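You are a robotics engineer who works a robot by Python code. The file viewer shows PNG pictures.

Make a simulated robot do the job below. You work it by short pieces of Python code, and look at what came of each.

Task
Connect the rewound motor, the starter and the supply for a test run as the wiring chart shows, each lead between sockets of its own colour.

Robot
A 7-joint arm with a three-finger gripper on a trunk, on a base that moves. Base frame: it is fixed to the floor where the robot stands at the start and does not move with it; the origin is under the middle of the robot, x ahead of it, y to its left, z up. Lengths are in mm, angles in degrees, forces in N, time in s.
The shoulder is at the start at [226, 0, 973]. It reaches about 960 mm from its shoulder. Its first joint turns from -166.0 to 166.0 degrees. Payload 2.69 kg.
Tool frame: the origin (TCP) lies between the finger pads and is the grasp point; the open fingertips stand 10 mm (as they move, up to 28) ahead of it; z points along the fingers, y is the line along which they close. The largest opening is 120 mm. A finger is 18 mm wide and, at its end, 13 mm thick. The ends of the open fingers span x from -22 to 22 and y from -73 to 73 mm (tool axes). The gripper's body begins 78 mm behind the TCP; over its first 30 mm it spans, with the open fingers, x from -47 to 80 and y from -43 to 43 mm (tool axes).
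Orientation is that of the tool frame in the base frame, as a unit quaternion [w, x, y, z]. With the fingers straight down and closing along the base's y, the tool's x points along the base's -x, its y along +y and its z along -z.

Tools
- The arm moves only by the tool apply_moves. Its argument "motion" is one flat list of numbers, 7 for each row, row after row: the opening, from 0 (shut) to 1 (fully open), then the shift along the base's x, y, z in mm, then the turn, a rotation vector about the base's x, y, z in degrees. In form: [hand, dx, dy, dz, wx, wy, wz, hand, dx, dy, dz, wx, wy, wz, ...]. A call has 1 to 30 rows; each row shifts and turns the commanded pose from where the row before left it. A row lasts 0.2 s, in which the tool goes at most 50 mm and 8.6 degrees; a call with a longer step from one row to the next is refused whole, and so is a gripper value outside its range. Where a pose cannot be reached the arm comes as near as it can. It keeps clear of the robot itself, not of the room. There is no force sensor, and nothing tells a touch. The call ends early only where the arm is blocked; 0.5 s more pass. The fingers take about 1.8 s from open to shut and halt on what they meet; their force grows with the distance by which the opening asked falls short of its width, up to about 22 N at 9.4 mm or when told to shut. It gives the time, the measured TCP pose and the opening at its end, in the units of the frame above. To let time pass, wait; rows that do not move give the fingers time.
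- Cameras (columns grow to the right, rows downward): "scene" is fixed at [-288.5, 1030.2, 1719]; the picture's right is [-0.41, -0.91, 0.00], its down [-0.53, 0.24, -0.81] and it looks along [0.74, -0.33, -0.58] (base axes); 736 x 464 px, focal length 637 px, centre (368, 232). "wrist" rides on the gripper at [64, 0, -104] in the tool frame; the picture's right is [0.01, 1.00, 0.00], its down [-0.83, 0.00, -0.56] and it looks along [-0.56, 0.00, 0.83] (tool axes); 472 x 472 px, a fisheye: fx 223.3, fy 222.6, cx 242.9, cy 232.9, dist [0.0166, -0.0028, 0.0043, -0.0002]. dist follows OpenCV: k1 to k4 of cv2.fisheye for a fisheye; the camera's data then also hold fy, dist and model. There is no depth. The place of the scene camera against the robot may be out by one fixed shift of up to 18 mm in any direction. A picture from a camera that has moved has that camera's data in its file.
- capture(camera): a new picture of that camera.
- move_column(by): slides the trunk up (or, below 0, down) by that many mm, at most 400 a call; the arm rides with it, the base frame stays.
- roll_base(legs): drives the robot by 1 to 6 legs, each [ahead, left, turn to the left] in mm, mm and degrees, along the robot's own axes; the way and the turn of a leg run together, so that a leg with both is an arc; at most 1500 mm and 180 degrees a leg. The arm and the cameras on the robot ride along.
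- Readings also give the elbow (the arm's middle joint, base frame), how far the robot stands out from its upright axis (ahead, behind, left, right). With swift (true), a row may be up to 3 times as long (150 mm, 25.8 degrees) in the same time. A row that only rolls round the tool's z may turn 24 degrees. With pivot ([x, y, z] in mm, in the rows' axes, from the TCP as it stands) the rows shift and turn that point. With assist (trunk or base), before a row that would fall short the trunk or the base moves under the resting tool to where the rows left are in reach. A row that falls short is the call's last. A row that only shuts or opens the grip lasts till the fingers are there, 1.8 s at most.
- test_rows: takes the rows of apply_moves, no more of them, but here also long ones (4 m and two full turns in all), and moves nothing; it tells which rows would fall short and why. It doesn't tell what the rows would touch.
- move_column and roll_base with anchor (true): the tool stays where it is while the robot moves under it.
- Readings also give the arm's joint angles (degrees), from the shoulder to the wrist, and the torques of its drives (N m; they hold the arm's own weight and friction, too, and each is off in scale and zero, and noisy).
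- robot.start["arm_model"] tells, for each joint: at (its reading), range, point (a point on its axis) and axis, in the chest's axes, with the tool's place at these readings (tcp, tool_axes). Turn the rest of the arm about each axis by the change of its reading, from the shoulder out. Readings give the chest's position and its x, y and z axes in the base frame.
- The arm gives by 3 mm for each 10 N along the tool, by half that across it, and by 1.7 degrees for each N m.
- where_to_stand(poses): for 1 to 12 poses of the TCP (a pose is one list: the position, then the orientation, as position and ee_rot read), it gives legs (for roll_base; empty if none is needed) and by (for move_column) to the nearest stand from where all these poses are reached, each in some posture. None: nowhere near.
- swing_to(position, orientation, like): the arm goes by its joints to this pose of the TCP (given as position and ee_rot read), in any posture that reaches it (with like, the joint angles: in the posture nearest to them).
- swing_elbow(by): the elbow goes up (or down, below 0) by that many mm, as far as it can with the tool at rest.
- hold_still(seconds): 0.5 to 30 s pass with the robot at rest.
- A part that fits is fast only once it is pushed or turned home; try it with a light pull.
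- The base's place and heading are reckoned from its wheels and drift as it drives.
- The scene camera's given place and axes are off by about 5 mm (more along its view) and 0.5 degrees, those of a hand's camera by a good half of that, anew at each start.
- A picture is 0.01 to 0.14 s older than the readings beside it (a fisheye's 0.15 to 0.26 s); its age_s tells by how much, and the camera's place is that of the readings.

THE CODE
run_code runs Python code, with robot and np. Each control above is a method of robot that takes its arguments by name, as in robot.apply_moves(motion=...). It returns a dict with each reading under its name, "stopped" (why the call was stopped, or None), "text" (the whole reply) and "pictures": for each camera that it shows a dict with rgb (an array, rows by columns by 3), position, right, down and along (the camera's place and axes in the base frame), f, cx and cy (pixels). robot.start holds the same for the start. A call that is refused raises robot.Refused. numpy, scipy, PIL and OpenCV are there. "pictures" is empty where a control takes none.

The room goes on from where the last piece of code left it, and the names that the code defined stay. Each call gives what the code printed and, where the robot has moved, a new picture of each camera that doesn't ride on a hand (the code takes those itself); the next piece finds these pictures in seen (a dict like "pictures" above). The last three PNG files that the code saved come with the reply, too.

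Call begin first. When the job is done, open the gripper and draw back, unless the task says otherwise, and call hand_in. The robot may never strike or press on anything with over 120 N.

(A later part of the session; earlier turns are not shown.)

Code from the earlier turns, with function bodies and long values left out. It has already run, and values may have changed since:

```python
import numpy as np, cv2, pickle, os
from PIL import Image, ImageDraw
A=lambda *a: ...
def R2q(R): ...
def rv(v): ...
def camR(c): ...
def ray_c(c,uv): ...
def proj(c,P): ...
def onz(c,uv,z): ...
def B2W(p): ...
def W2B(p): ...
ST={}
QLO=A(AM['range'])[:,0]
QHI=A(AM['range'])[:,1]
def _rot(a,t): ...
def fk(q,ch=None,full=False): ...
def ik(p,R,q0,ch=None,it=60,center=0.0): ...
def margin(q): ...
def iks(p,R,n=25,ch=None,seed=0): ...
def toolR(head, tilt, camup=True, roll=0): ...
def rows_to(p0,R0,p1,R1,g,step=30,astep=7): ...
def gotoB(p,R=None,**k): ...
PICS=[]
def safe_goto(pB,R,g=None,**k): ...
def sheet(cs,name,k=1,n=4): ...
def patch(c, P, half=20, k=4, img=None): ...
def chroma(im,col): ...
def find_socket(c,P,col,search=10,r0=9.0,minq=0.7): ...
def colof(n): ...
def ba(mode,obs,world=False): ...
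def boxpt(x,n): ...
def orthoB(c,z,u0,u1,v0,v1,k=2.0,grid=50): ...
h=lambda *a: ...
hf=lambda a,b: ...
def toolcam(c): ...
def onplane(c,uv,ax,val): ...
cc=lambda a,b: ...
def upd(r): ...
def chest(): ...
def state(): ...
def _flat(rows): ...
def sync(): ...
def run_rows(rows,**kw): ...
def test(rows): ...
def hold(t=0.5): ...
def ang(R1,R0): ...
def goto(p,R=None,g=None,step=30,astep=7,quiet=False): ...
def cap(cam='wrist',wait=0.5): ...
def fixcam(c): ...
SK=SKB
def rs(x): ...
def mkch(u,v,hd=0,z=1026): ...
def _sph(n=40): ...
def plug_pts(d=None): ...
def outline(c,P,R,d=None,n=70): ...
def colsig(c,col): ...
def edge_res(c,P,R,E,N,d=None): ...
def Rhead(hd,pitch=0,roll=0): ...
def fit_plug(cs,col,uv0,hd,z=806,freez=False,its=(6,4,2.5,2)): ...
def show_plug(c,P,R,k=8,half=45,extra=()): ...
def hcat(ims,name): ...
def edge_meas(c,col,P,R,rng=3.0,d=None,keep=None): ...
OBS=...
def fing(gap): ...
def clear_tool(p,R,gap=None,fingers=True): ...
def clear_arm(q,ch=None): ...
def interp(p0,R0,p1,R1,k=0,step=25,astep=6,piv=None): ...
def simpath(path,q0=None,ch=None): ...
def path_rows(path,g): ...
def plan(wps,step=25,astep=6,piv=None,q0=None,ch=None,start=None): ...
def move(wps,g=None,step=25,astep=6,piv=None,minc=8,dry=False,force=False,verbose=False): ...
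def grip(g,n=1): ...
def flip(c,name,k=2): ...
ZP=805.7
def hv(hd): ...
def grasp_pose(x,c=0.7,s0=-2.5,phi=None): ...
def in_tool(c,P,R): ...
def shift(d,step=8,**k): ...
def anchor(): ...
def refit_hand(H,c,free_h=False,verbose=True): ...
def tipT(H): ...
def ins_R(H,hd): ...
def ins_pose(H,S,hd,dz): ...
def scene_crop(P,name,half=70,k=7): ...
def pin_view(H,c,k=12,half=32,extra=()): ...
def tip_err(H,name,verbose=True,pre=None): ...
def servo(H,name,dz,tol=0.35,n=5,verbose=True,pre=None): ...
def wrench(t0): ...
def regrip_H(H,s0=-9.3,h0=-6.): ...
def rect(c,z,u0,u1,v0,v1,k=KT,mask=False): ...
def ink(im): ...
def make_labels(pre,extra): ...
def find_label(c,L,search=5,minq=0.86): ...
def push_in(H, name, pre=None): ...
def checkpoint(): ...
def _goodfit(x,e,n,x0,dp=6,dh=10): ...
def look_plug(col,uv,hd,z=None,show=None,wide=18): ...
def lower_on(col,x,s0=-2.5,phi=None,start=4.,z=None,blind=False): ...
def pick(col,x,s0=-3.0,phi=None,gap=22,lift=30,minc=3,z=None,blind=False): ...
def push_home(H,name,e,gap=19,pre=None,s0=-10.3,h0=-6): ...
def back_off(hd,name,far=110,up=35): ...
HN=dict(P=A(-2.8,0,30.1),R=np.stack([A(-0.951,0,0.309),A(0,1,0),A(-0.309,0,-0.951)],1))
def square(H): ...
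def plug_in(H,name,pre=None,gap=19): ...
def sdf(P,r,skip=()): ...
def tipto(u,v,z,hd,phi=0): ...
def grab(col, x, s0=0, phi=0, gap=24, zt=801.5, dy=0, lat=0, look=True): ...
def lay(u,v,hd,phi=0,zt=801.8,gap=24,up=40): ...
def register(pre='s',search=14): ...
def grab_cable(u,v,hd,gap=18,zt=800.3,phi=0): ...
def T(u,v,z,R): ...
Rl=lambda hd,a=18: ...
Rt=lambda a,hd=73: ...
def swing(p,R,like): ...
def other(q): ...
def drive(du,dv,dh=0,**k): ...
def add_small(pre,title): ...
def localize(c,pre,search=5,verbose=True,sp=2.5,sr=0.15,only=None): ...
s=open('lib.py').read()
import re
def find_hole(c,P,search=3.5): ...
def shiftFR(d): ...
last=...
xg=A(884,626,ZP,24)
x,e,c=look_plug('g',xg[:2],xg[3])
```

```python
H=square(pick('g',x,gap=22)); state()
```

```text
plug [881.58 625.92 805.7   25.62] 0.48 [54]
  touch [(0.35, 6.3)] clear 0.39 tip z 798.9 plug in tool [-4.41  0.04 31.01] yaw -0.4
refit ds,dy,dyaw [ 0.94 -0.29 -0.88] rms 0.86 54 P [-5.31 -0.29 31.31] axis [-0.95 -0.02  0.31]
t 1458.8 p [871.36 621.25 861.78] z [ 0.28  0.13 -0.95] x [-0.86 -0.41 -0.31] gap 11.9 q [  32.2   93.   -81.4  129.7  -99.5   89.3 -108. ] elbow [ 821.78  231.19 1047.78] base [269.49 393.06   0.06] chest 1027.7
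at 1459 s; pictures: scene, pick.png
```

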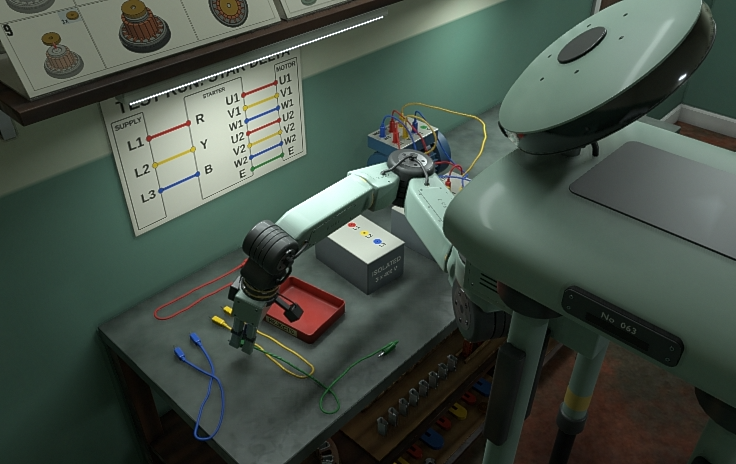

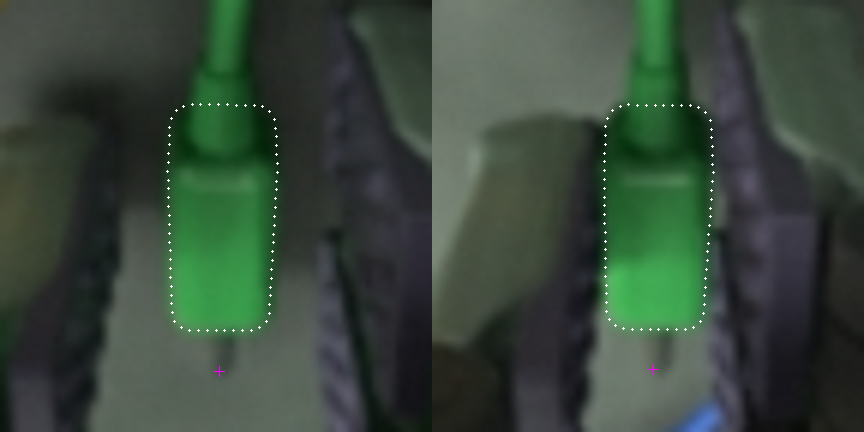

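```python
print(robot.start['arm_model']['slides']); print({k:v for k,v in ST['r'].items() if k not in('pictures','text')})
move([T(820,600,950,toolR(25,25,False)),T(790,540,1050,toolR(22,45,False))],step=20,verbose=True)
c=cap(); Image.fromarray(c['rgb']).resize((944,944),Image.BICUBIC).save('w.png'); state()
```

```text
[False, False, False, False, False, False, False]
{'stopped': None, 'time_s': 1458.8, 'position': [593.0, 888.7, 863.7], 'ee_rot': [0.145, -0.387, 0.909, 0.061], 'finger_gap': 11.9, 'joint angles': [32.2, 93.0, -81.4, 129.7, -99.5, 89.3, -108.0], 'joint torques': [-0.02, 16.15, 8.06, -1.73, -0.58, -0.17, -0.03], 'elbow': [684.1, 506.2, 1049.7], 'trunk travel left (down, up)': [-606.0, 7.0], 'robot x, y, heading': [110.2, 463.0, 20.7], 'stands out': [624.0, 306.0, 306.0, 306.0], 'chest position': [230.2, 507.4, 1027.7], 'chest axes': [[0.9354, 0.3535, 0.0], [-0.3535, 0.9354, 0.0], [0.0, 0.0, 1.0]]}
  plan {'err': np.float64(0.0), 'margin': 8, 'arm': (115, 'supply'), 'tool': (49, 'bench'), 'q': array([  39.15,  105.42,  -62.38,  138.96,  -83.69,   90.69, -101.15]), 'k': 0}
  plan {'err': np.float64(34.1), 'margin': 0, 'arm': (165, 'lamp'), 'tool': (137, 'tray'), 'q': array([ 56.3 , 107.53, -35.52, 147.  , -78.73,  91.45, -98.84]), 'k': 0}
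  test: would fall short: row 11, 12, 13 (row 11: joint 4 at its end (1 is at the shoulder); short by 7.0 mm and 1.0 degrees; the last pose is in reach with the trunk moved by -50.0 mm; with assist the robot looks for a place from which the rows are in reach)
Traceback (most recent call last):
  File "code136", line 2, in <module>
    move([T(820,600,950,toolR(25,25,False)),T(790,540,1050,toolR(22,45,False))],step=20,verbose=True)
    ~~~~^^^^^^^^^^^^^^^^^^^^^^^^^^^^^^^^^^^^^^^^^^^^^^^^^^^^^^^^^^^^^^^^^^^^^^^^^^^^^^^^^^^^^^^^^^^^^
RuntimeError: move not made
at 1459 s; pictures: scene
```

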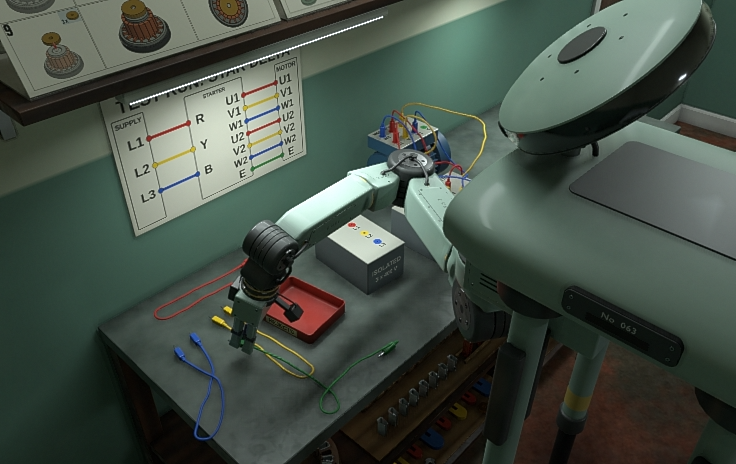

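```python
move([T(830,600,960,toolR(25,25,False))],step=20)
r=drive(-70,-115,anchor=True); state()
r=drive(-150,-30,anchor=True); state()
c=cap(); Image.fromarray(c['rgb']).resize((944,944),Image.BICUBIC).save('w.png')
```

```text
t 1464.4 p [821.07 590.72 982.48] z [ 0.38  0.18 -0.91] x [-0.83 -0.38 -0.42] gap 11.9 q [  18.8  105.4  -72.3  115.3  -92.3   92.2 -106.3] elbow [ 766.03  196.09 1130.28] base [201.12 272.84  -0.14] chest 1024.6
t 1468.6 p [820.88 585.98 982.98] z [ 0.38  0.17 -0.91] x [-0.83 -0.37 -0.42] gap 11.9 q [  10.9  104.   -79.    86.3  -96.3   86.5 -127.8] elbow [ 622.4   212.25 1117.58] base [ 48.3  248.13  -0.34] chest 1023.7
at 1469 s; pictures: scene, w.png
```

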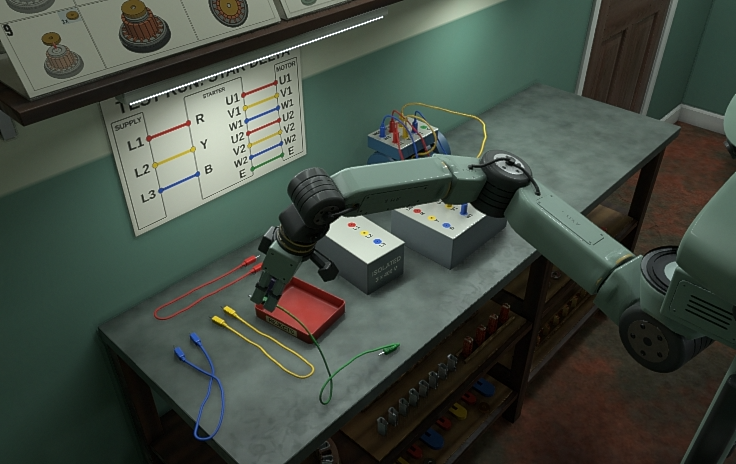

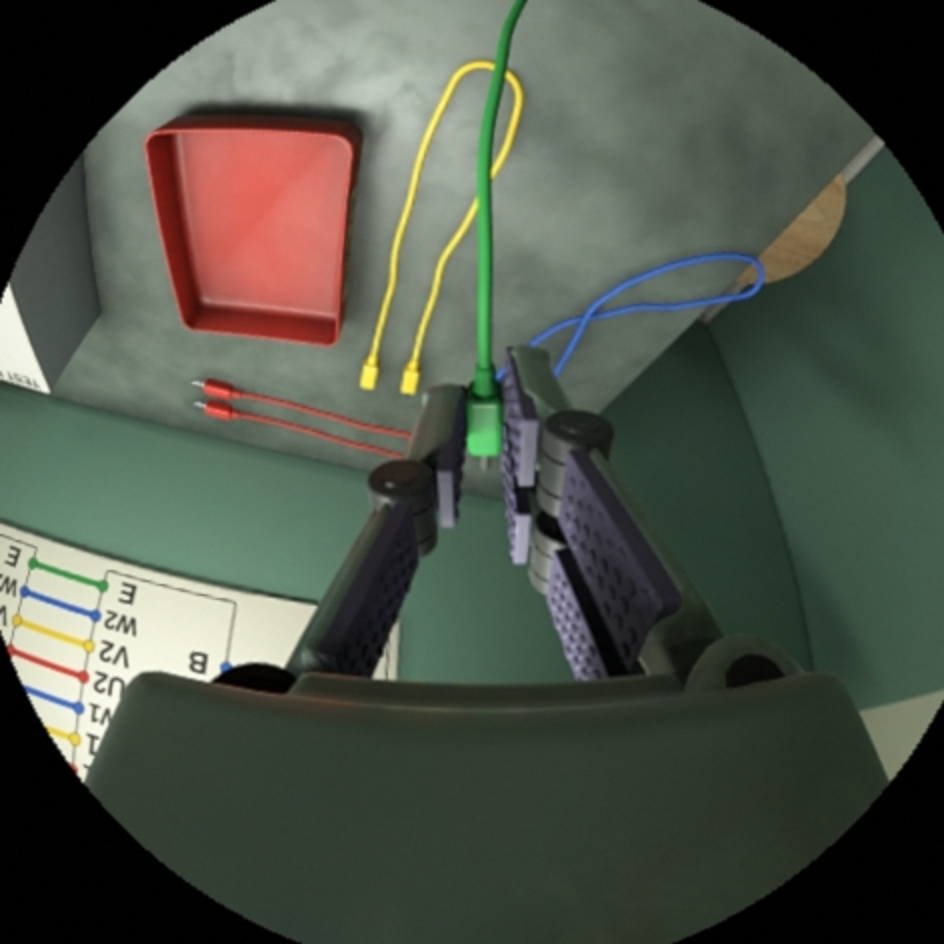

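```python
move([T(790,520,1100,toolR(22,55,False)),T(760,440,1210,toolR(20,80,False))],step=18,astep=5,verbose=True)
c=cap(); Image.fromarray(c['rgb']).resize((944,944),Image.BICUBIC).save('w.png'); state()
```

```text
plan {'err': np.float64(0.0), 'margin': 17, 'arm': (189, 'shelf'), 'tool': (141, 'tray'), 'q': array([  31.16,  107.13,  -62.75,  117.25, -112.89,   84.1 , -112.6 ]), 'k': 0}
  plan {'err': np.float64(0.0), 'margin': 14, 'arm': (244, 'plug_sW1'), 'tool': (189, 'shelf'), 'q': array([  47.47,  105.11,  -50.75,  132.93, -127.36,   79.6 , -108.11]), 'k': 0}
  test: every row is in reach
t 1474.0 p [ 733.37  431.08 1213.98] z [ 0.93  0.33 -0.17] x [-0.16 -0.06 -0.99] gap 11.9 q [  49.1  107.2  -52.   133.2 -127.2   77.7 -105.9] elbow [ 515.64    7.12 1151.58] base [ 48.3  248.13  -0.34] chest 1024.9
at 1474 s; pictures: scene, w.png
```

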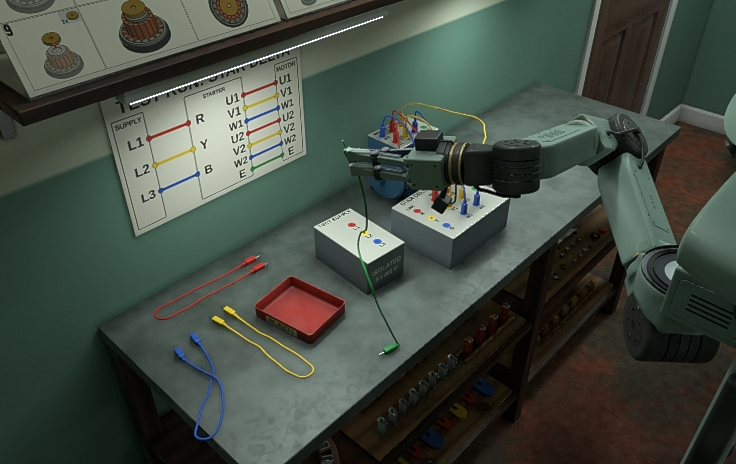

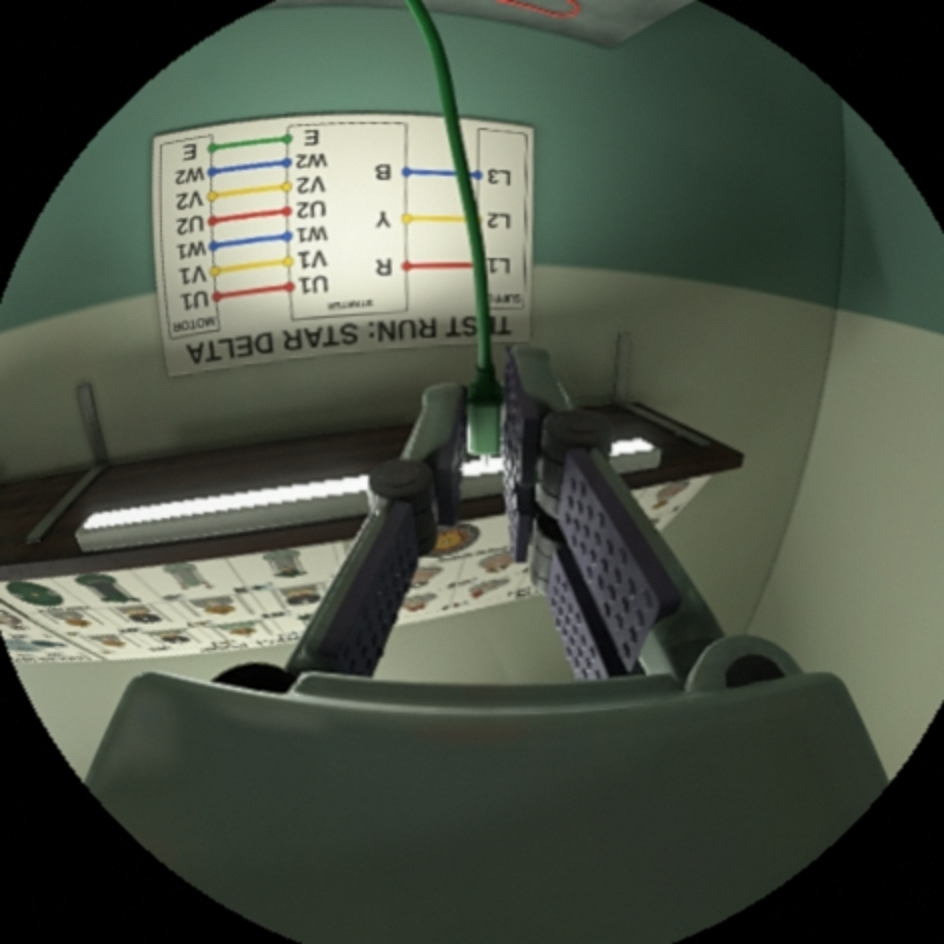

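```python
move([T(730,410,1300,toolR(20,85,False)),T(700,400,1400,toolR(20,85,False))],step=12,astep=5,verbose=True)
hold(2); state()
```

```text
plan {'err': np.float64(0.0), 'margin': 14, 'arm': (291, 'starter'), 'tool': (176, 'shelf'), 'q': array([  51.79,  108.97,  -38.95,  129.1 , -119.88,   79.15, -112.99]), 'k': 0}
  plan {'err': np.float64(0.0), 'margin': 7, 'arm': (321, 'starter'), 'tool': (177, 'shelf'), 'q': array([  50.45,  117.1 ,  -28.8 ,  115.69, -109.88,   83.12, -121.44]), 'k': 0}
  test: every row is in reach
t 1481.5 p [ 670.59  392.65 1401.48] z [ 0.94  0.34 -0.09] x [-0.08 -0.03 -1.  ] gap 11.9 q [  48.5  116.3  -28.3  115.7 -110.9   85.3 -122.2] elbow [ 491.1    22.24 1209.08] base [ 48.3  248.13  -0.34] chest 1023.3
at 1481 s; pictures: scene
```

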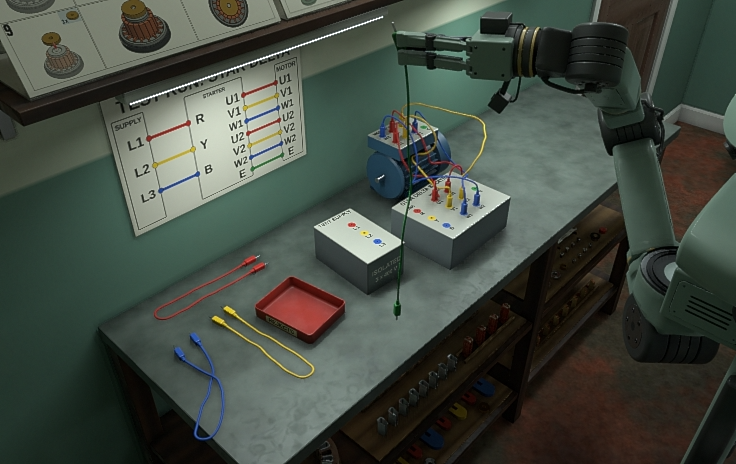

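```python
sc=cap('scene',0)
zz=np.arange(800,950,5.); uv=proj(sc,np.stack([700+0*zz,400+0*zz,zz],1)); print('pin z about',zz[np.argmin(abs(uv[:,1]-320))],uv[np.argmin(abs(uv[:,1]-320))])
shift((-10,0,20)); drive(10,-320); hold(1)
move([T(690,-200,1410,toolR(-10,85,False)),T(800,-520,1400,toolR(-35,85,False))],step=14,astep=4,verbose=True); hold(2); state()
```

```text
pin z about 860.0 [392.57 320.65]
  plan {'err': np.float64(0.0), 'margin': 6, 'arm': (346, 'bench'), 'tool': (203, 'shelf'), 'q': array([  87.59,  113.19,  -22.79,  115.4 , -103.89,   81.88, -128.14]), 'k': 0}
  plan {'err': np.float64(0.0), 'margin': 11, 'arm': (272, 'shelf'), 'tool': (96, 'shelf'), 'q': array([  87.86,  112.39,  -48.77,   84.29, -122.01,   63.34, -140.13]), 'k': 0}
  test: every row is in reach
t 1500.0 p [ 776.44 -503.92 1402.48] z [ 0.82 -0.57 -0.09] x [-0.07  0.05 -1.  ] gap 11.9 q [  76.1  101.6  -34.9   84.8 -135.5   75.8 -150.4] elbow [ 385.96 -408.66 1121.78] base [ 57.06 -74.15  -0.64] chest 1024.2
at 1500 s; pictures: scene
```

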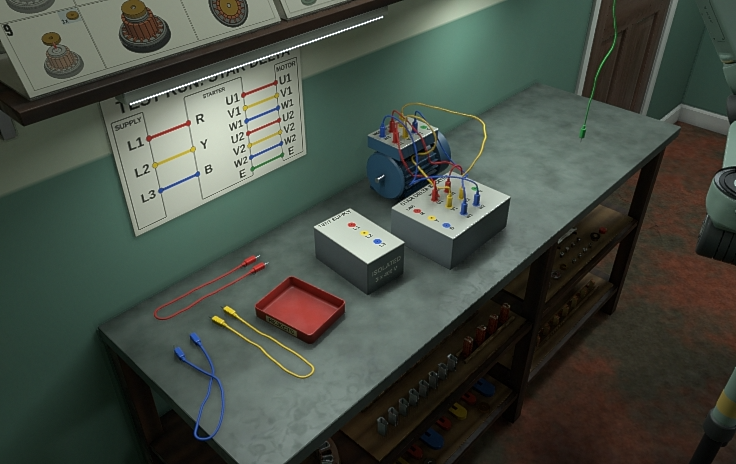

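```python
R1=toolR(-35,85,False)@rv([0,0,90]); R2=toolR(-30,68,True)
move([T(800,-520,1395,R1),T(800,-520,1375,R2)],step=14,astep=7,verbose=True); hold(1.5); state()
c=cap(); Image.fromarray(c['rgb']).resize((944,944),Image.BICUBIC).save('w.png')
```

```text
plan {'err': np.float64(0.0), 'margin': 18, 'arm': (272, 'shelf'), 'tool': (94, 'shelf'), 'q': array([  81.24,  104.88,  -40.65,   85.62, -130.47,   71.1 ,  -55.74]), 'k': 0}
  plan {'err': np.float64(0.0), 'margin': 13, 'arm': (269, 'shelf'), 'tool': (97, 'shelf'), 'q': array([  76.7 ,  111.41,  -38.62,   69.64, -115.75,   82.47,   21.04]), 'k': 0}
  test: every row is in reach
t 1510.2 p [ 778.46 -508.2  1387.08] z [ 0.8  -0.46 -0.38] x [ 0.33 -0.19  0.93] gap 12.2 q [  62.3  104.1  -20.1   68.9 -138.3   94.9   11.3] elbow [ 451.92 -372.27 1139.38] base [ 57.06 -74.15  -0.64] chest 1021.5
at 1511 s; pictures: scene, w.png
```

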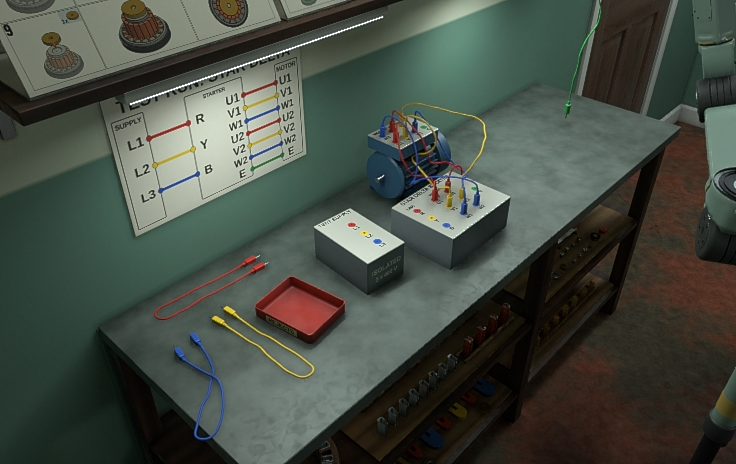

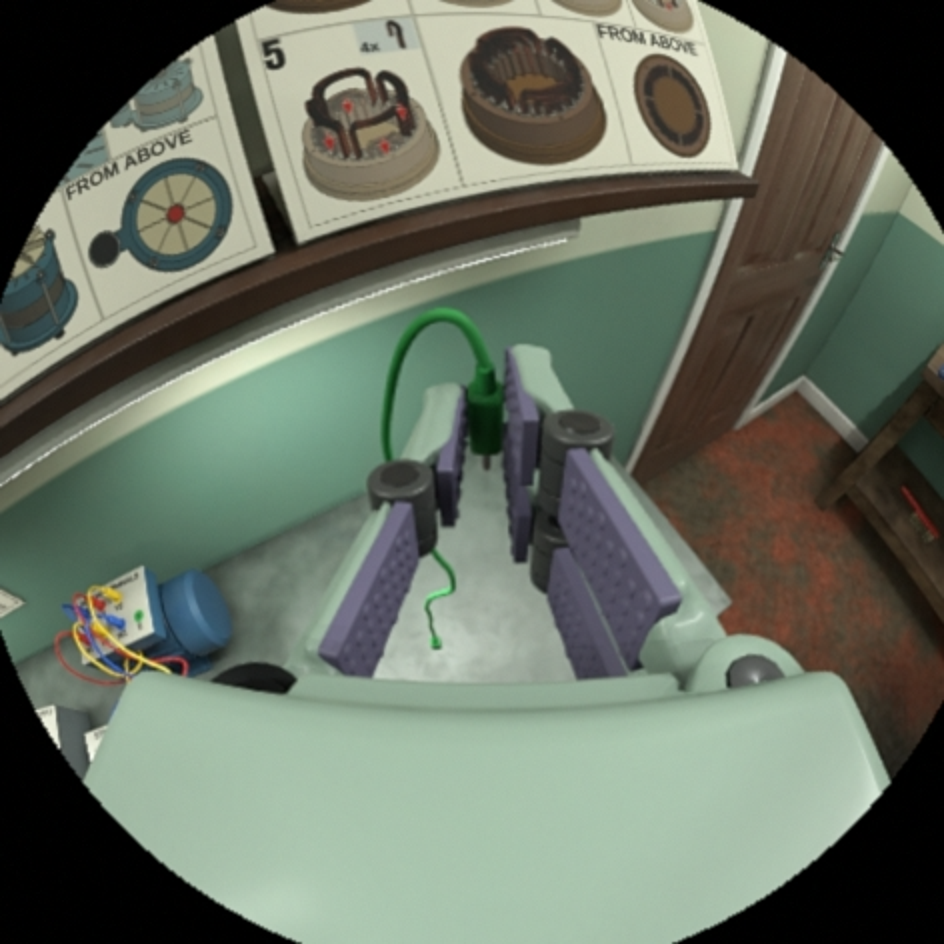

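```python
OBS['lamp2']=((930,-800,1310),(985,-20,1350))
sc=cap('scene',0)
def tri(c1,uv1,c2,uv2):
    d1=camR(c1)@ray_c(c1,A(uv1)); d2=camR(c2)@ray_c(c2,A(uv2)); o1=A(c1['position']); o2=A(c2['position'])
    t=np.linalg.lstsq(np.stack([d1,-d2],1),o2-o1,rcond=None)[0]; return (o1+d1*t[0]+o2+d2*t[1])/2,np.linalg.norm(o1+d1*t[0]-o2-d2*t[1])
Pg,_=tri(sc,(567.5,110),c,(218,321)); print(Pg,_)
zt=1375-(Pg[2]-27-800)
print('touch at tip z',zt)
move([T(800,-530,zt+5,toolR(5,66))],step=12,astep=4,verbose=True); hold(1)
L=zt-800
wp=[T(800,-530+(L+6)*np.sin(np.radians(a)),800+(L+6)*np.cos(np.radians(a))-12*np.sin(np.radians(3*a)),toolR(5+a*0.45,66)) for a in (8,16,26,36,46)]
move(wp,step=12,astep=4); hold(1); state()
c=cap(); Image.fromarray(c['rgb']).resize((944,944),Image.BICUBIC).save('w.png'); scene_crop(A(850,-330,900),'s.png',110,4)
```

```text
[ 842.35 -474.55  948.76] 10.371605002545895
touch at tip z 1253.2445073108343
  plan {'err': np.float64(0.0), 'margin': 20, 'arm': (274, 'shelf'), 'tool': (98, 'shelf'), 'q': array([ 78.87,  96.07, -32.47,  63.85, -88.82,  81.67, -18.23]), 'k': 0}
  test: every row is in reach
t 1523.9 p [ 776.35 -211.41 1121.58] z [ 0.83  0.39 -0.4 ] x [0.36 0.18 0.91] gap 12.2 q [  56.9   60.   -20.7  120.4 -106.8   96.5    4. ] elbow [ 469.63 -344.53  876.88] base [ 57.06 -74.15  -0.64] chest 1028.9
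at 1524 s; pictures: scene, w.png, s.png
```

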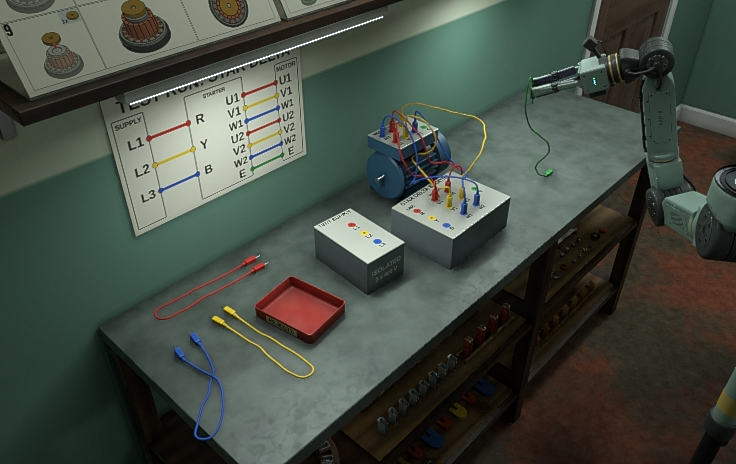

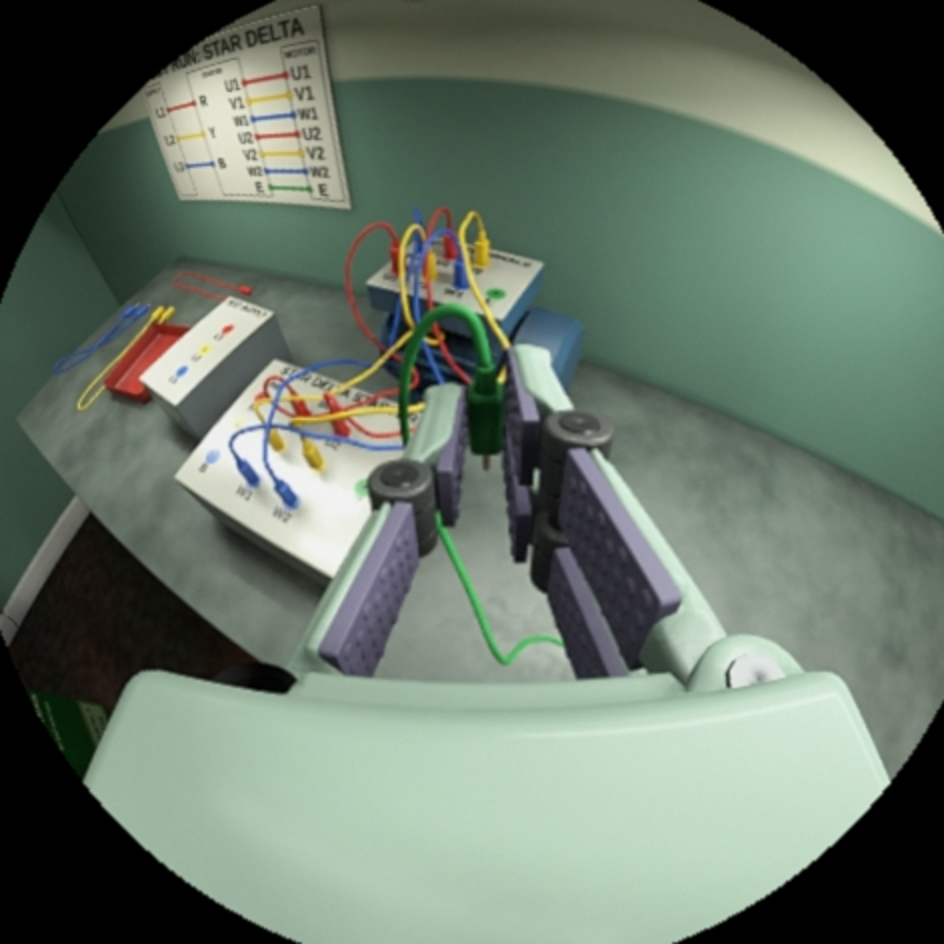

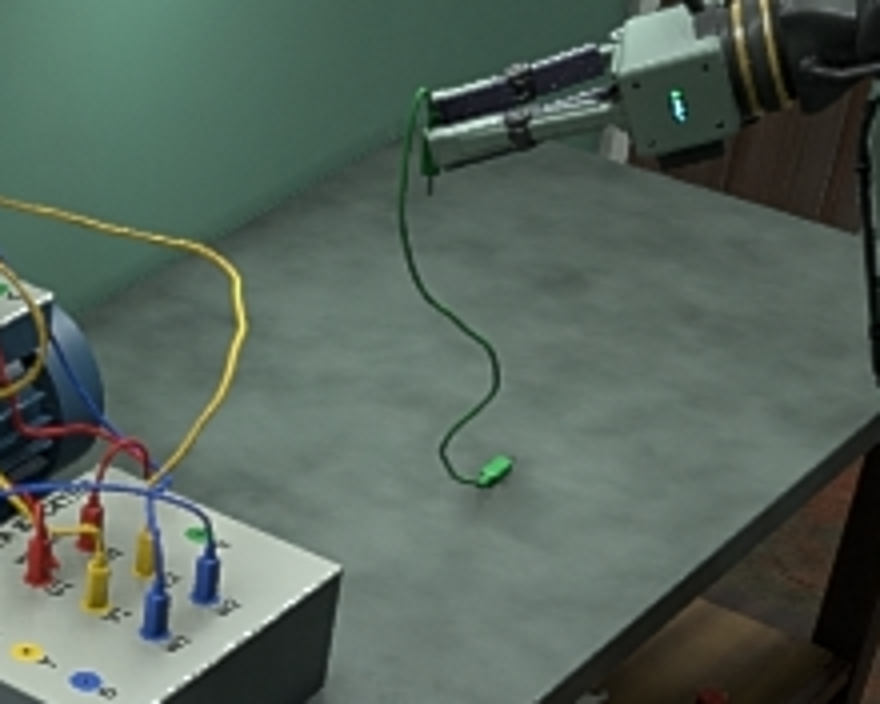

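```python
try: cl=register(search=18)
except Exception as ex: print(ex)
sc=cap('scene',0); print(onz(sc,A(548,173),805))
Rr=toolR(28,50)@rv([0,0,75])
move([T(810,-200,1090,Rr)],step=12,astep=6,verbose=True); hold(0.6); im1=scene_crop(A(850,-200,980),None,90,4)
move([T(820,-170,1040,toolR(28,70))],step=12,astep=6); c=cap(); im2=scene_crop(A(850,-200,980),None,90,4)
hcat([im1,im2],'s.png'); Image.fromarray(c['rgb']).resize((944,944),Image.BICUBIC).save('w.png'); state()
```

```text
loc  d [0. 0. 0. 0. 0. 0.] sd [10.  10.   1.2] chi 0.0
few marks
[ 819.68 -370.39  805.  ]
  plan {'err': np.float64(0.0), 'margin': 21, 'arm': (144, 'bench'), 'tool': (178, 'shelf'), 'q': array([ 78.24,  87.43, -50.63, 109.88, -82.46,  77.89,  80.28]), 'k': 0}
  test: every row is in reach
t 1532.3 p [ 796.39 -181.45 1050.28] z [ 0.83  0.44 -0.34] x [0.3  0.16 0.94] gap 11.9 q [  69.5   52.5  -40.2  125.5 -106.7   77.7    0.7] elbow [ 409.28 -353.54  830.48] base [ 57.06 -74.15  -0.64] chest 1030.0
at 1532 s; pictures: scene, s.png, w.png
```

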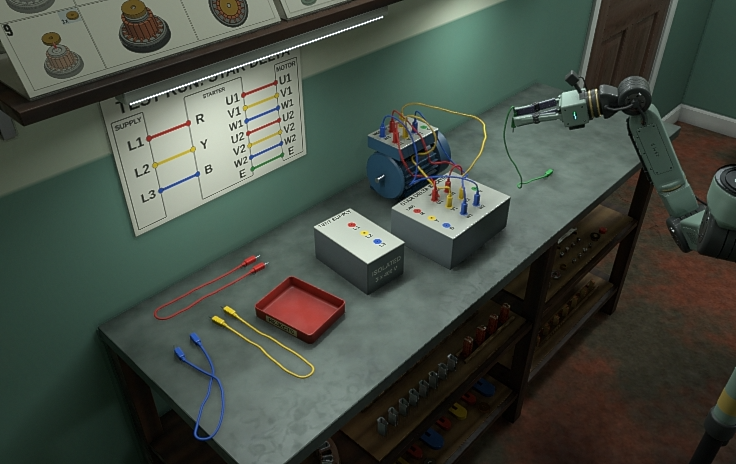

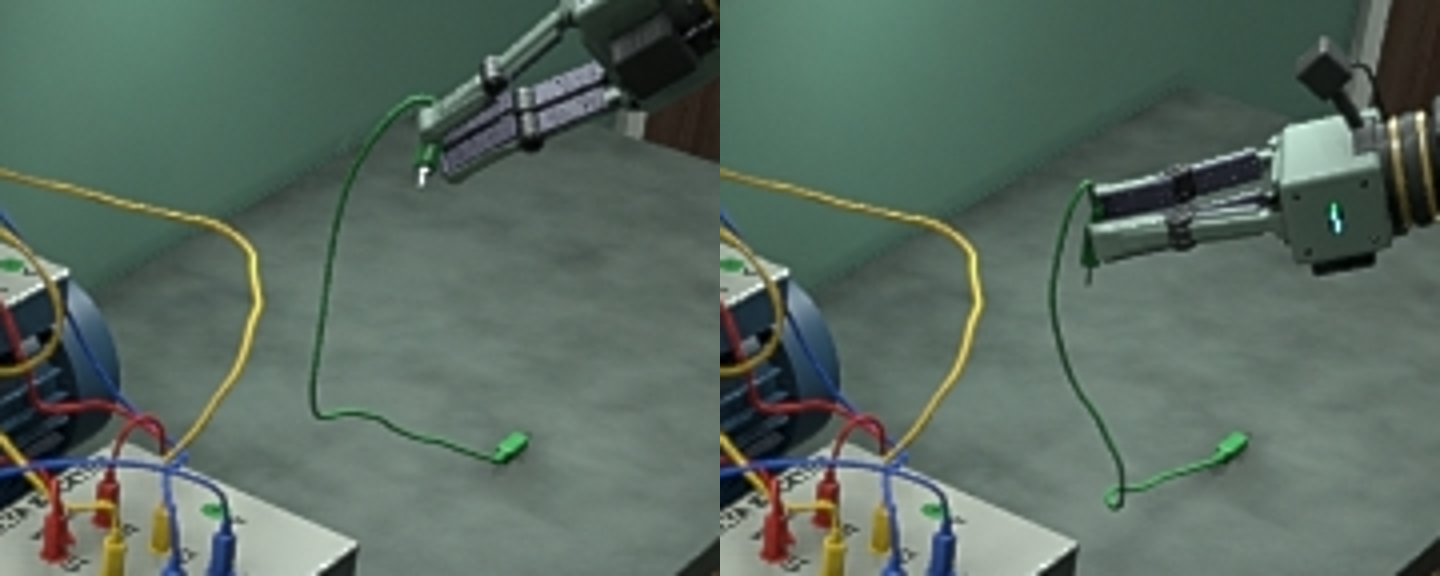

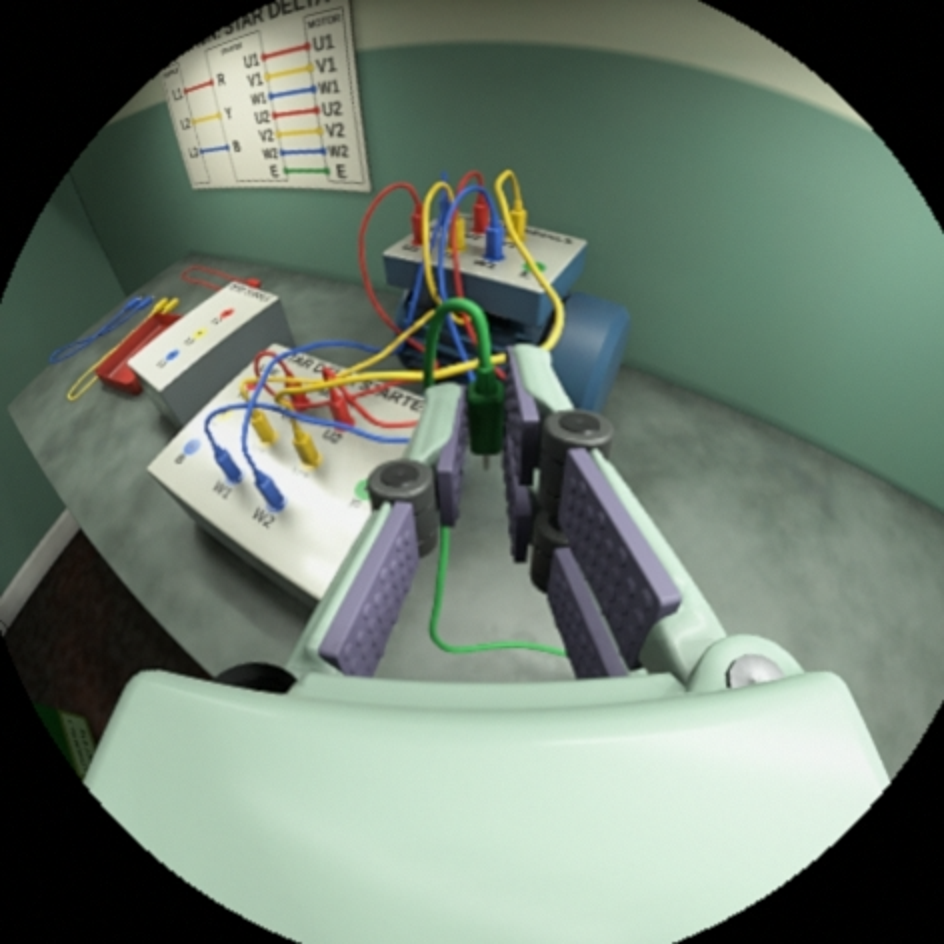

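```python
upd(robot.swing_elbow(by=160.)); hold(); sync(); state()
move([T(745,-120,1030,toolR(12,62)),T(740,-10,1030,toolR(5,62))],step=12,astep=5,verbose=True)
try: cl=register(search=18)
except Exception as ex: print(ex)
c=cap(); scene_crop(A(800,-150,930),'s.png',90,5); Image.fromarray(c['rgb']).resize((944,944),Image.BICUBIC).save('w.png'); state()
```

```text
t 1534.5 p [ 796.12 -181.88 1050.38] z [ 0.83  0.44 -0.34] x [0.3  0.16 0.94] gap 11.9 q [ 91.8  81.1 -68.4 125.6 -91.3  42.9   6.7] elbow [ 303.81 -435.52  985.48] base [ 57.06 -74.15  -0.64] chest 1032.4
  plan {'err': np.float64(0.0), 'margin': 1, 'arm': (275, 'bench'), 'tool': (138, 'starter'), 'q': array([  90.27,   86.87,  -61.46,  145.63, -112.19,   64.03,   49.09]), 'k': 0}
  plan {'err': np.float64(29.9), 'margin': 0, 'arm': (300, 'bench'), 'tool': (111, 'plug_sW2'), 'q': array([  65.93,  100.09,  -63.27,  147.  , -123.14,   84.28,   81.88]), 'k': 0}
  test: would fall short: row 10, 11, 12, 14, 16, 18 (row 10: joint 4 at its end (1 is at the shoulder); short by 7.0 mm and 1.0 degrees; the last pose is in reach with the trunk moved by -50.0 mm; with assist the robot looks for a place from which the rows are in reach)
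Traceback (most recent call last):
  File "code144", line 2, in <module>
    move([T(745,-120,1030,toolR(12,62)),T(740,-10,1030,toolR(5,62))],step=12,astep=5,verbose=True)
    ~~~~^^^^^^^^^^^^^^^^^^^^^^^^^^^^^^^^^^^^^^^^^^^^^^^^^^^^^^^^^^^^^^^^^^^^^^^^^^^^^^^^^^^^^^^^^^
RuntimeError: move not made
at 1535 s; pictures: scene
```

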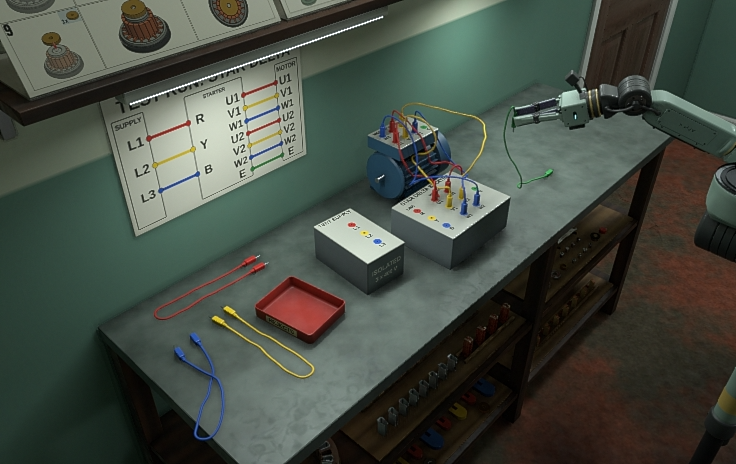

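```python
drive(-65,0)
move([T(745,-120,1030,toolR(12,62)),T(740,-10,1030,toolR(5,62))],step=12,astep=5,verbose=True)
try: cl=register(search=18)
except Exception as ex: print(ex)
c=cap(); scene_crop(A(800,-150,930),'s.png',90,5); Image.fromarray(c['rgb']).resize((944,944),Image.BICUBIC).save('w.png'); state()
```

```text
plan {'err': np.float64(0.0), 'margin': 11, 'arm': (305, 'bench'), 'tool': (138, 'starter'), 'q': array([  82.65,   89.22,  -66.6 ,  136.18, -116.92,   61.13,   48.6 ]), 'k': 0}
  plan {'err': np.float64(0.0), 'margin': 7, 'arm': (307, 'bench'), 'tool': (111, 'plug_sW2'), 'q': array([  61.34,   97.36,  -68.59,  139.36, -128.67,   81.01,   75.94]), 'k': 0}
  test: every row is in reach
  loc sB sy d [ 3.03 10.96  0.15  0.01 -0.01  0.7 ] sd [2.01 1.71 1.18] chi 0.43
few marks
t 1541.6 p [ 714.1   -12.39 1044.38] z [ 0.88  0.08 -0.47] x [0.47 0.04 0.88] gap 11.9 q [  63.2  101.8  -70.1  139.5 -127.5   77.    78.8] elbow [ 403.76 -375.29 1118.28] base [ -6.72 -71.28  -0.64] chest 1035.7
at 1542 s; pictures: scene, s.png, w.png
```

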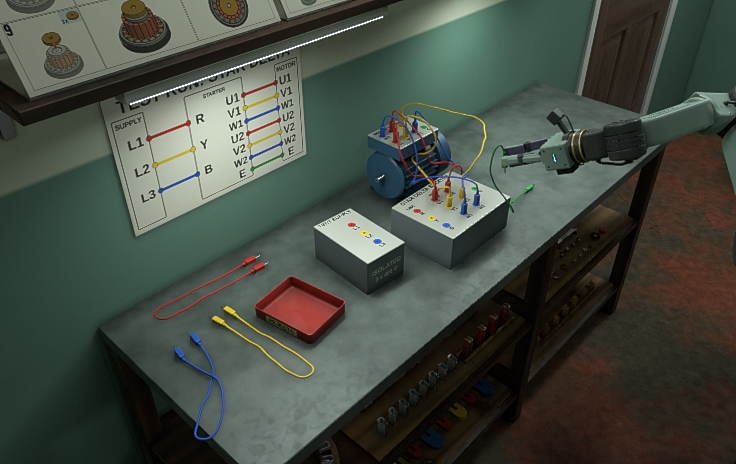

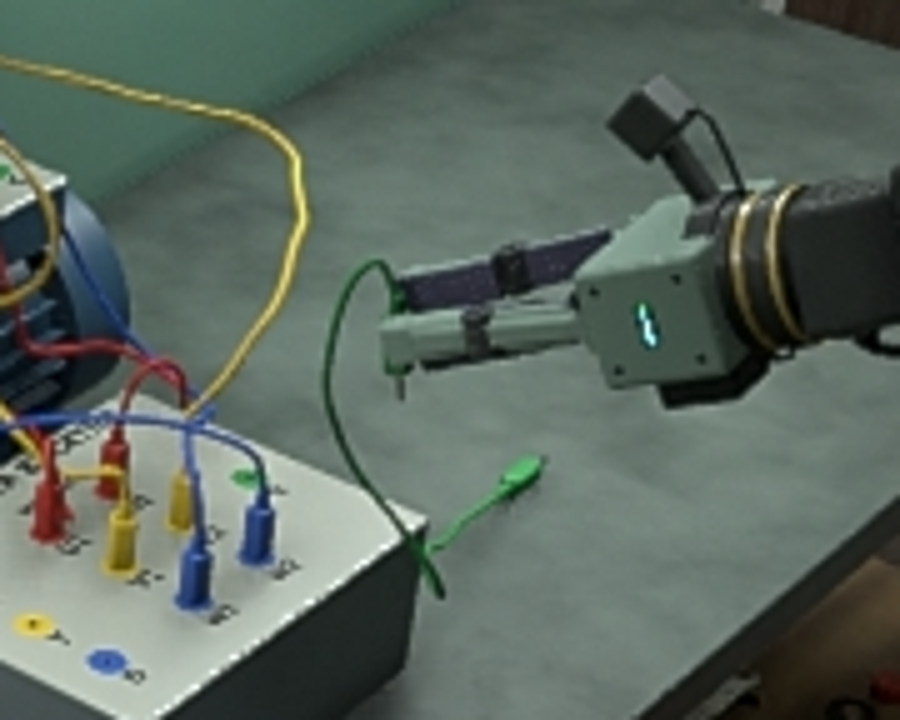

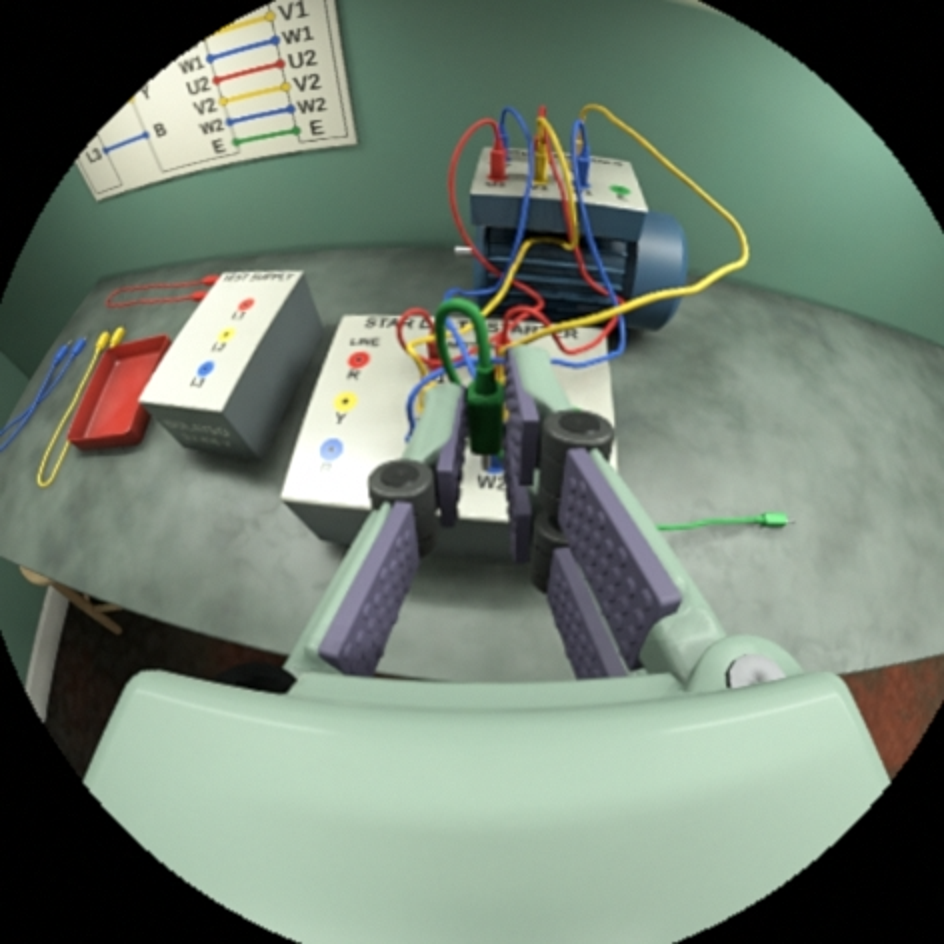

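```python
Rb=toolR(30,85)
move([T(745,-150,1040,toolR(12,66)),T(830,-250,1130,Rb)],step=15,astep=5,verbose=True); state()
rr=min(165-ST['q'][6],170)
move([T(830,-250,1170,Rb@rv([0,0,rr]))+(0,)],step=15,astep=8,verbose=True); hold(1); im1=scene_crop(A(830,-250,1050),None,110,3.5); state()
move([T(830,-250,1170,Rb@rv([0,0,70]))+(0,),T(840,-230,1110,toolR(30,78))+(0,)],step=15,astep=6); c=cap(); im2=scene_crop(A(830,-250,1000),None,110,3.5)
hcat([im1,im2],'s.png'); Image.fromarray(c['rgb']).resize((944,944),Image.BICUBIC).save('w.png'); state()
```

```text
plan {'err': np.float64(0.0), 'margin': 7, 'arm': (314, 'starter'), 'tool': (114, 'plug_sW2'), 'q': array([  86.49,   83.69,  -65.69,  136.01, -117.88,   58.56,   42.42]), 'k': 0}
  plan {'err': np.float64(0.0), 'margin': 13, 'arm': (259, 'bench'), 'tool': (168, 'starter'), 'q': array([ 79.2 ,  72.17, -54.96, 102.87, -78.59,  44.78, -19.19]), 'k': 0}
  test: every row is in reach
t 1546.8 p [ 805.81 -262.26 1133.08] z [ 0.86  0.5  -0.08] x [0.07 0.04 1.  ] gap 11.9 q [ 81.3  76.1 -58.6 102.7 -74.2  40.7 -20. ] elbow [ 296.45 -422.17  958.48] base [ -6.72 -71.28  -0.64] chest 1031.3
  plan {'err': np.float64(0.0), 'margin': 27, 'arm': (272, 'bench'), 'tool': (162, 'lamp2'), 'q': array([ 88.17,  97.5 , -72.16, 100.04, -40.93,  26.31, 133.38]), 'k': 0}
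  test: every row is in reach
t 1553.2 p [ 805.18 -263.09 1172.18] z [ 0.86  0.5  -0.09] x [ 0.01 -0.2  -0.98] gap 12.3 q [ 89.7 103.1 -76.1  99.8 -26.9  23.7 123.2] elbow [ 253.7  -426.16 1116.28] base [ -6.72 -71.28  -0.64] chest 1028.4
t 1560.3 p [ 816.22 -243.42 1116.08] z [ 0.85  0.49 -0.21] x [0.18 0.1  0.98] gap 12.0 q [ 80.5  82.1 -62.1 102.1 -75.4  42.2 -15. ] elbow [ 306.28 -421.6   991.38] base [ -6.72 -71.28  -0.64] chest 1028.4
at 1560 s; pictures: scene, s.png, w.png
```

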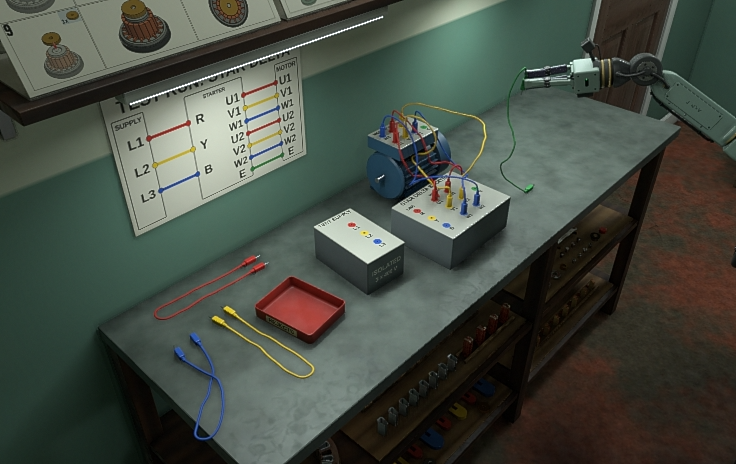

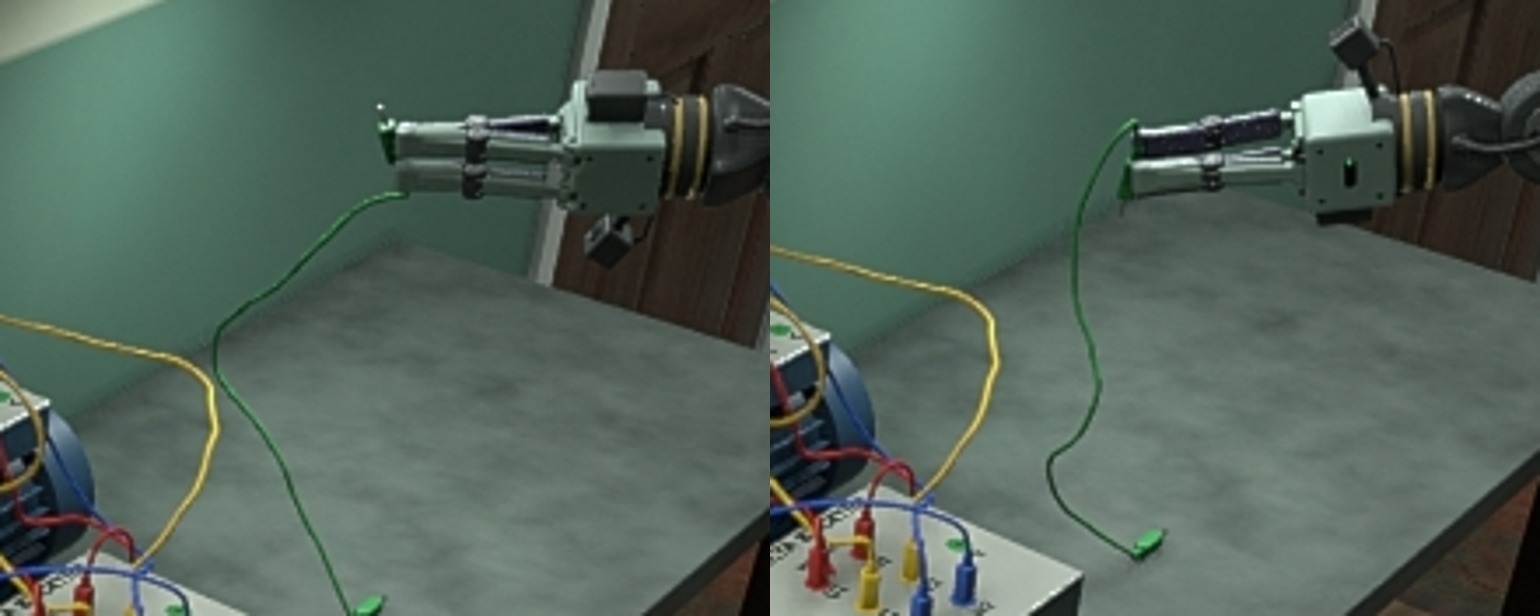

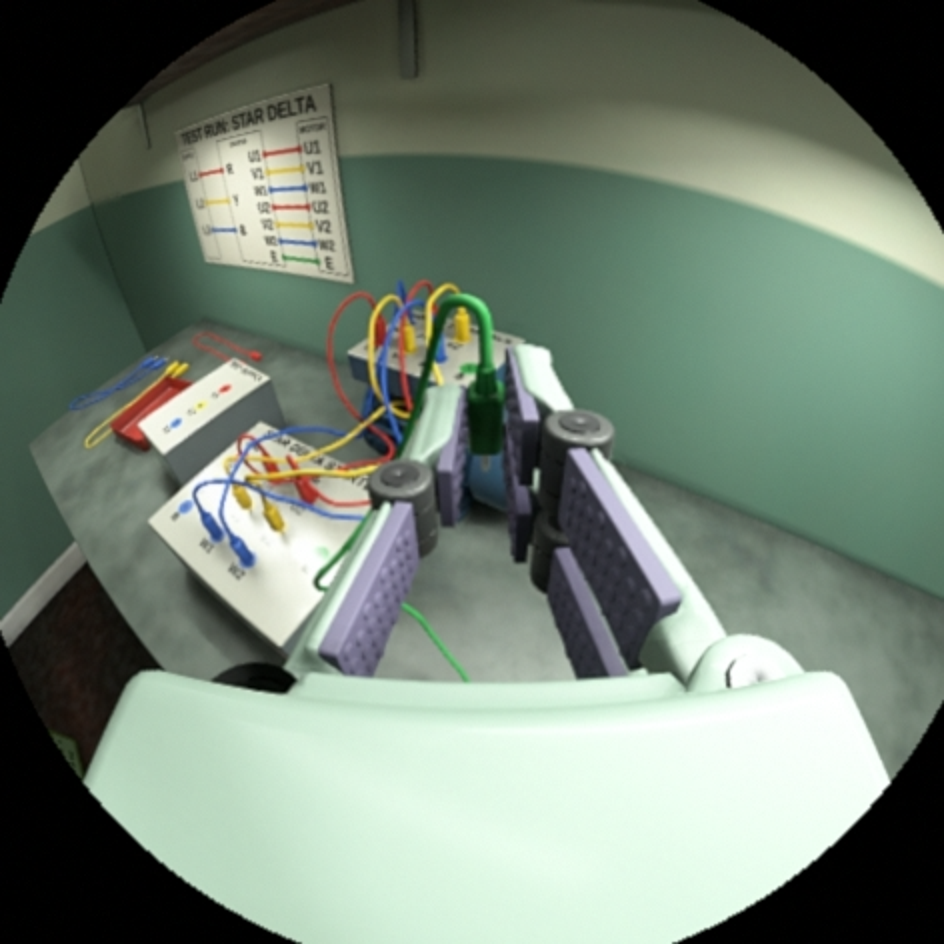

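```python
move([T(930,-330,1080,toolR(5,70)),T(930,-320,950,toolR(0,66))],step=15,astep=5,verbose=True); c=cap(); im1=scene_crop(A(880,-220,900),None,90,4.5)
move([T(860,-200,945,toolR(12,68))],step=10,astep=5); c=cap(); im2=scene_crop(A(880,-220,900),None,90,4.5)
hcat([im1,im2],'s.png'); Image.fromarray(c['rgb']).resize((944,944),Image.BICUBIC).save('w.png'); state()
```

```text
plan {'err': np.float64(0.0), 'margin': 34, 'arm': (234, 'shelf'), 'tool': (135, 'lamp2'), 'q': array([  73.41,   90.4 ,  -69.13,   90.18, -105.48,   42.35,   15.88]), 'k': 0}
  plan {'err': np.float64(0.0), 'margin': 35, 'arm': (188, 'bench'), 'tool': (134, 'bench'), 'q': array([  73.69,   79.88,  -76.31,   96.93, -126.22,   43.43,   29.3 ]), 'k': 0}
  test: every row is in reach
t 1568.9 p [ 834.91 -205.15  956.88] z [ 0.91  0.19 -0.37] x [0.37 0.08 0.93] gap 12.0 q [  80.6   82.4  -82.6  116.5 -127.8   38.8   36.7] elbow [ 310.21 -423.08  986.48] base [ -6.72 -71.28  -0.64] chest 1029.5
at 1569 s; pictures: scene, s.png, w.png
```

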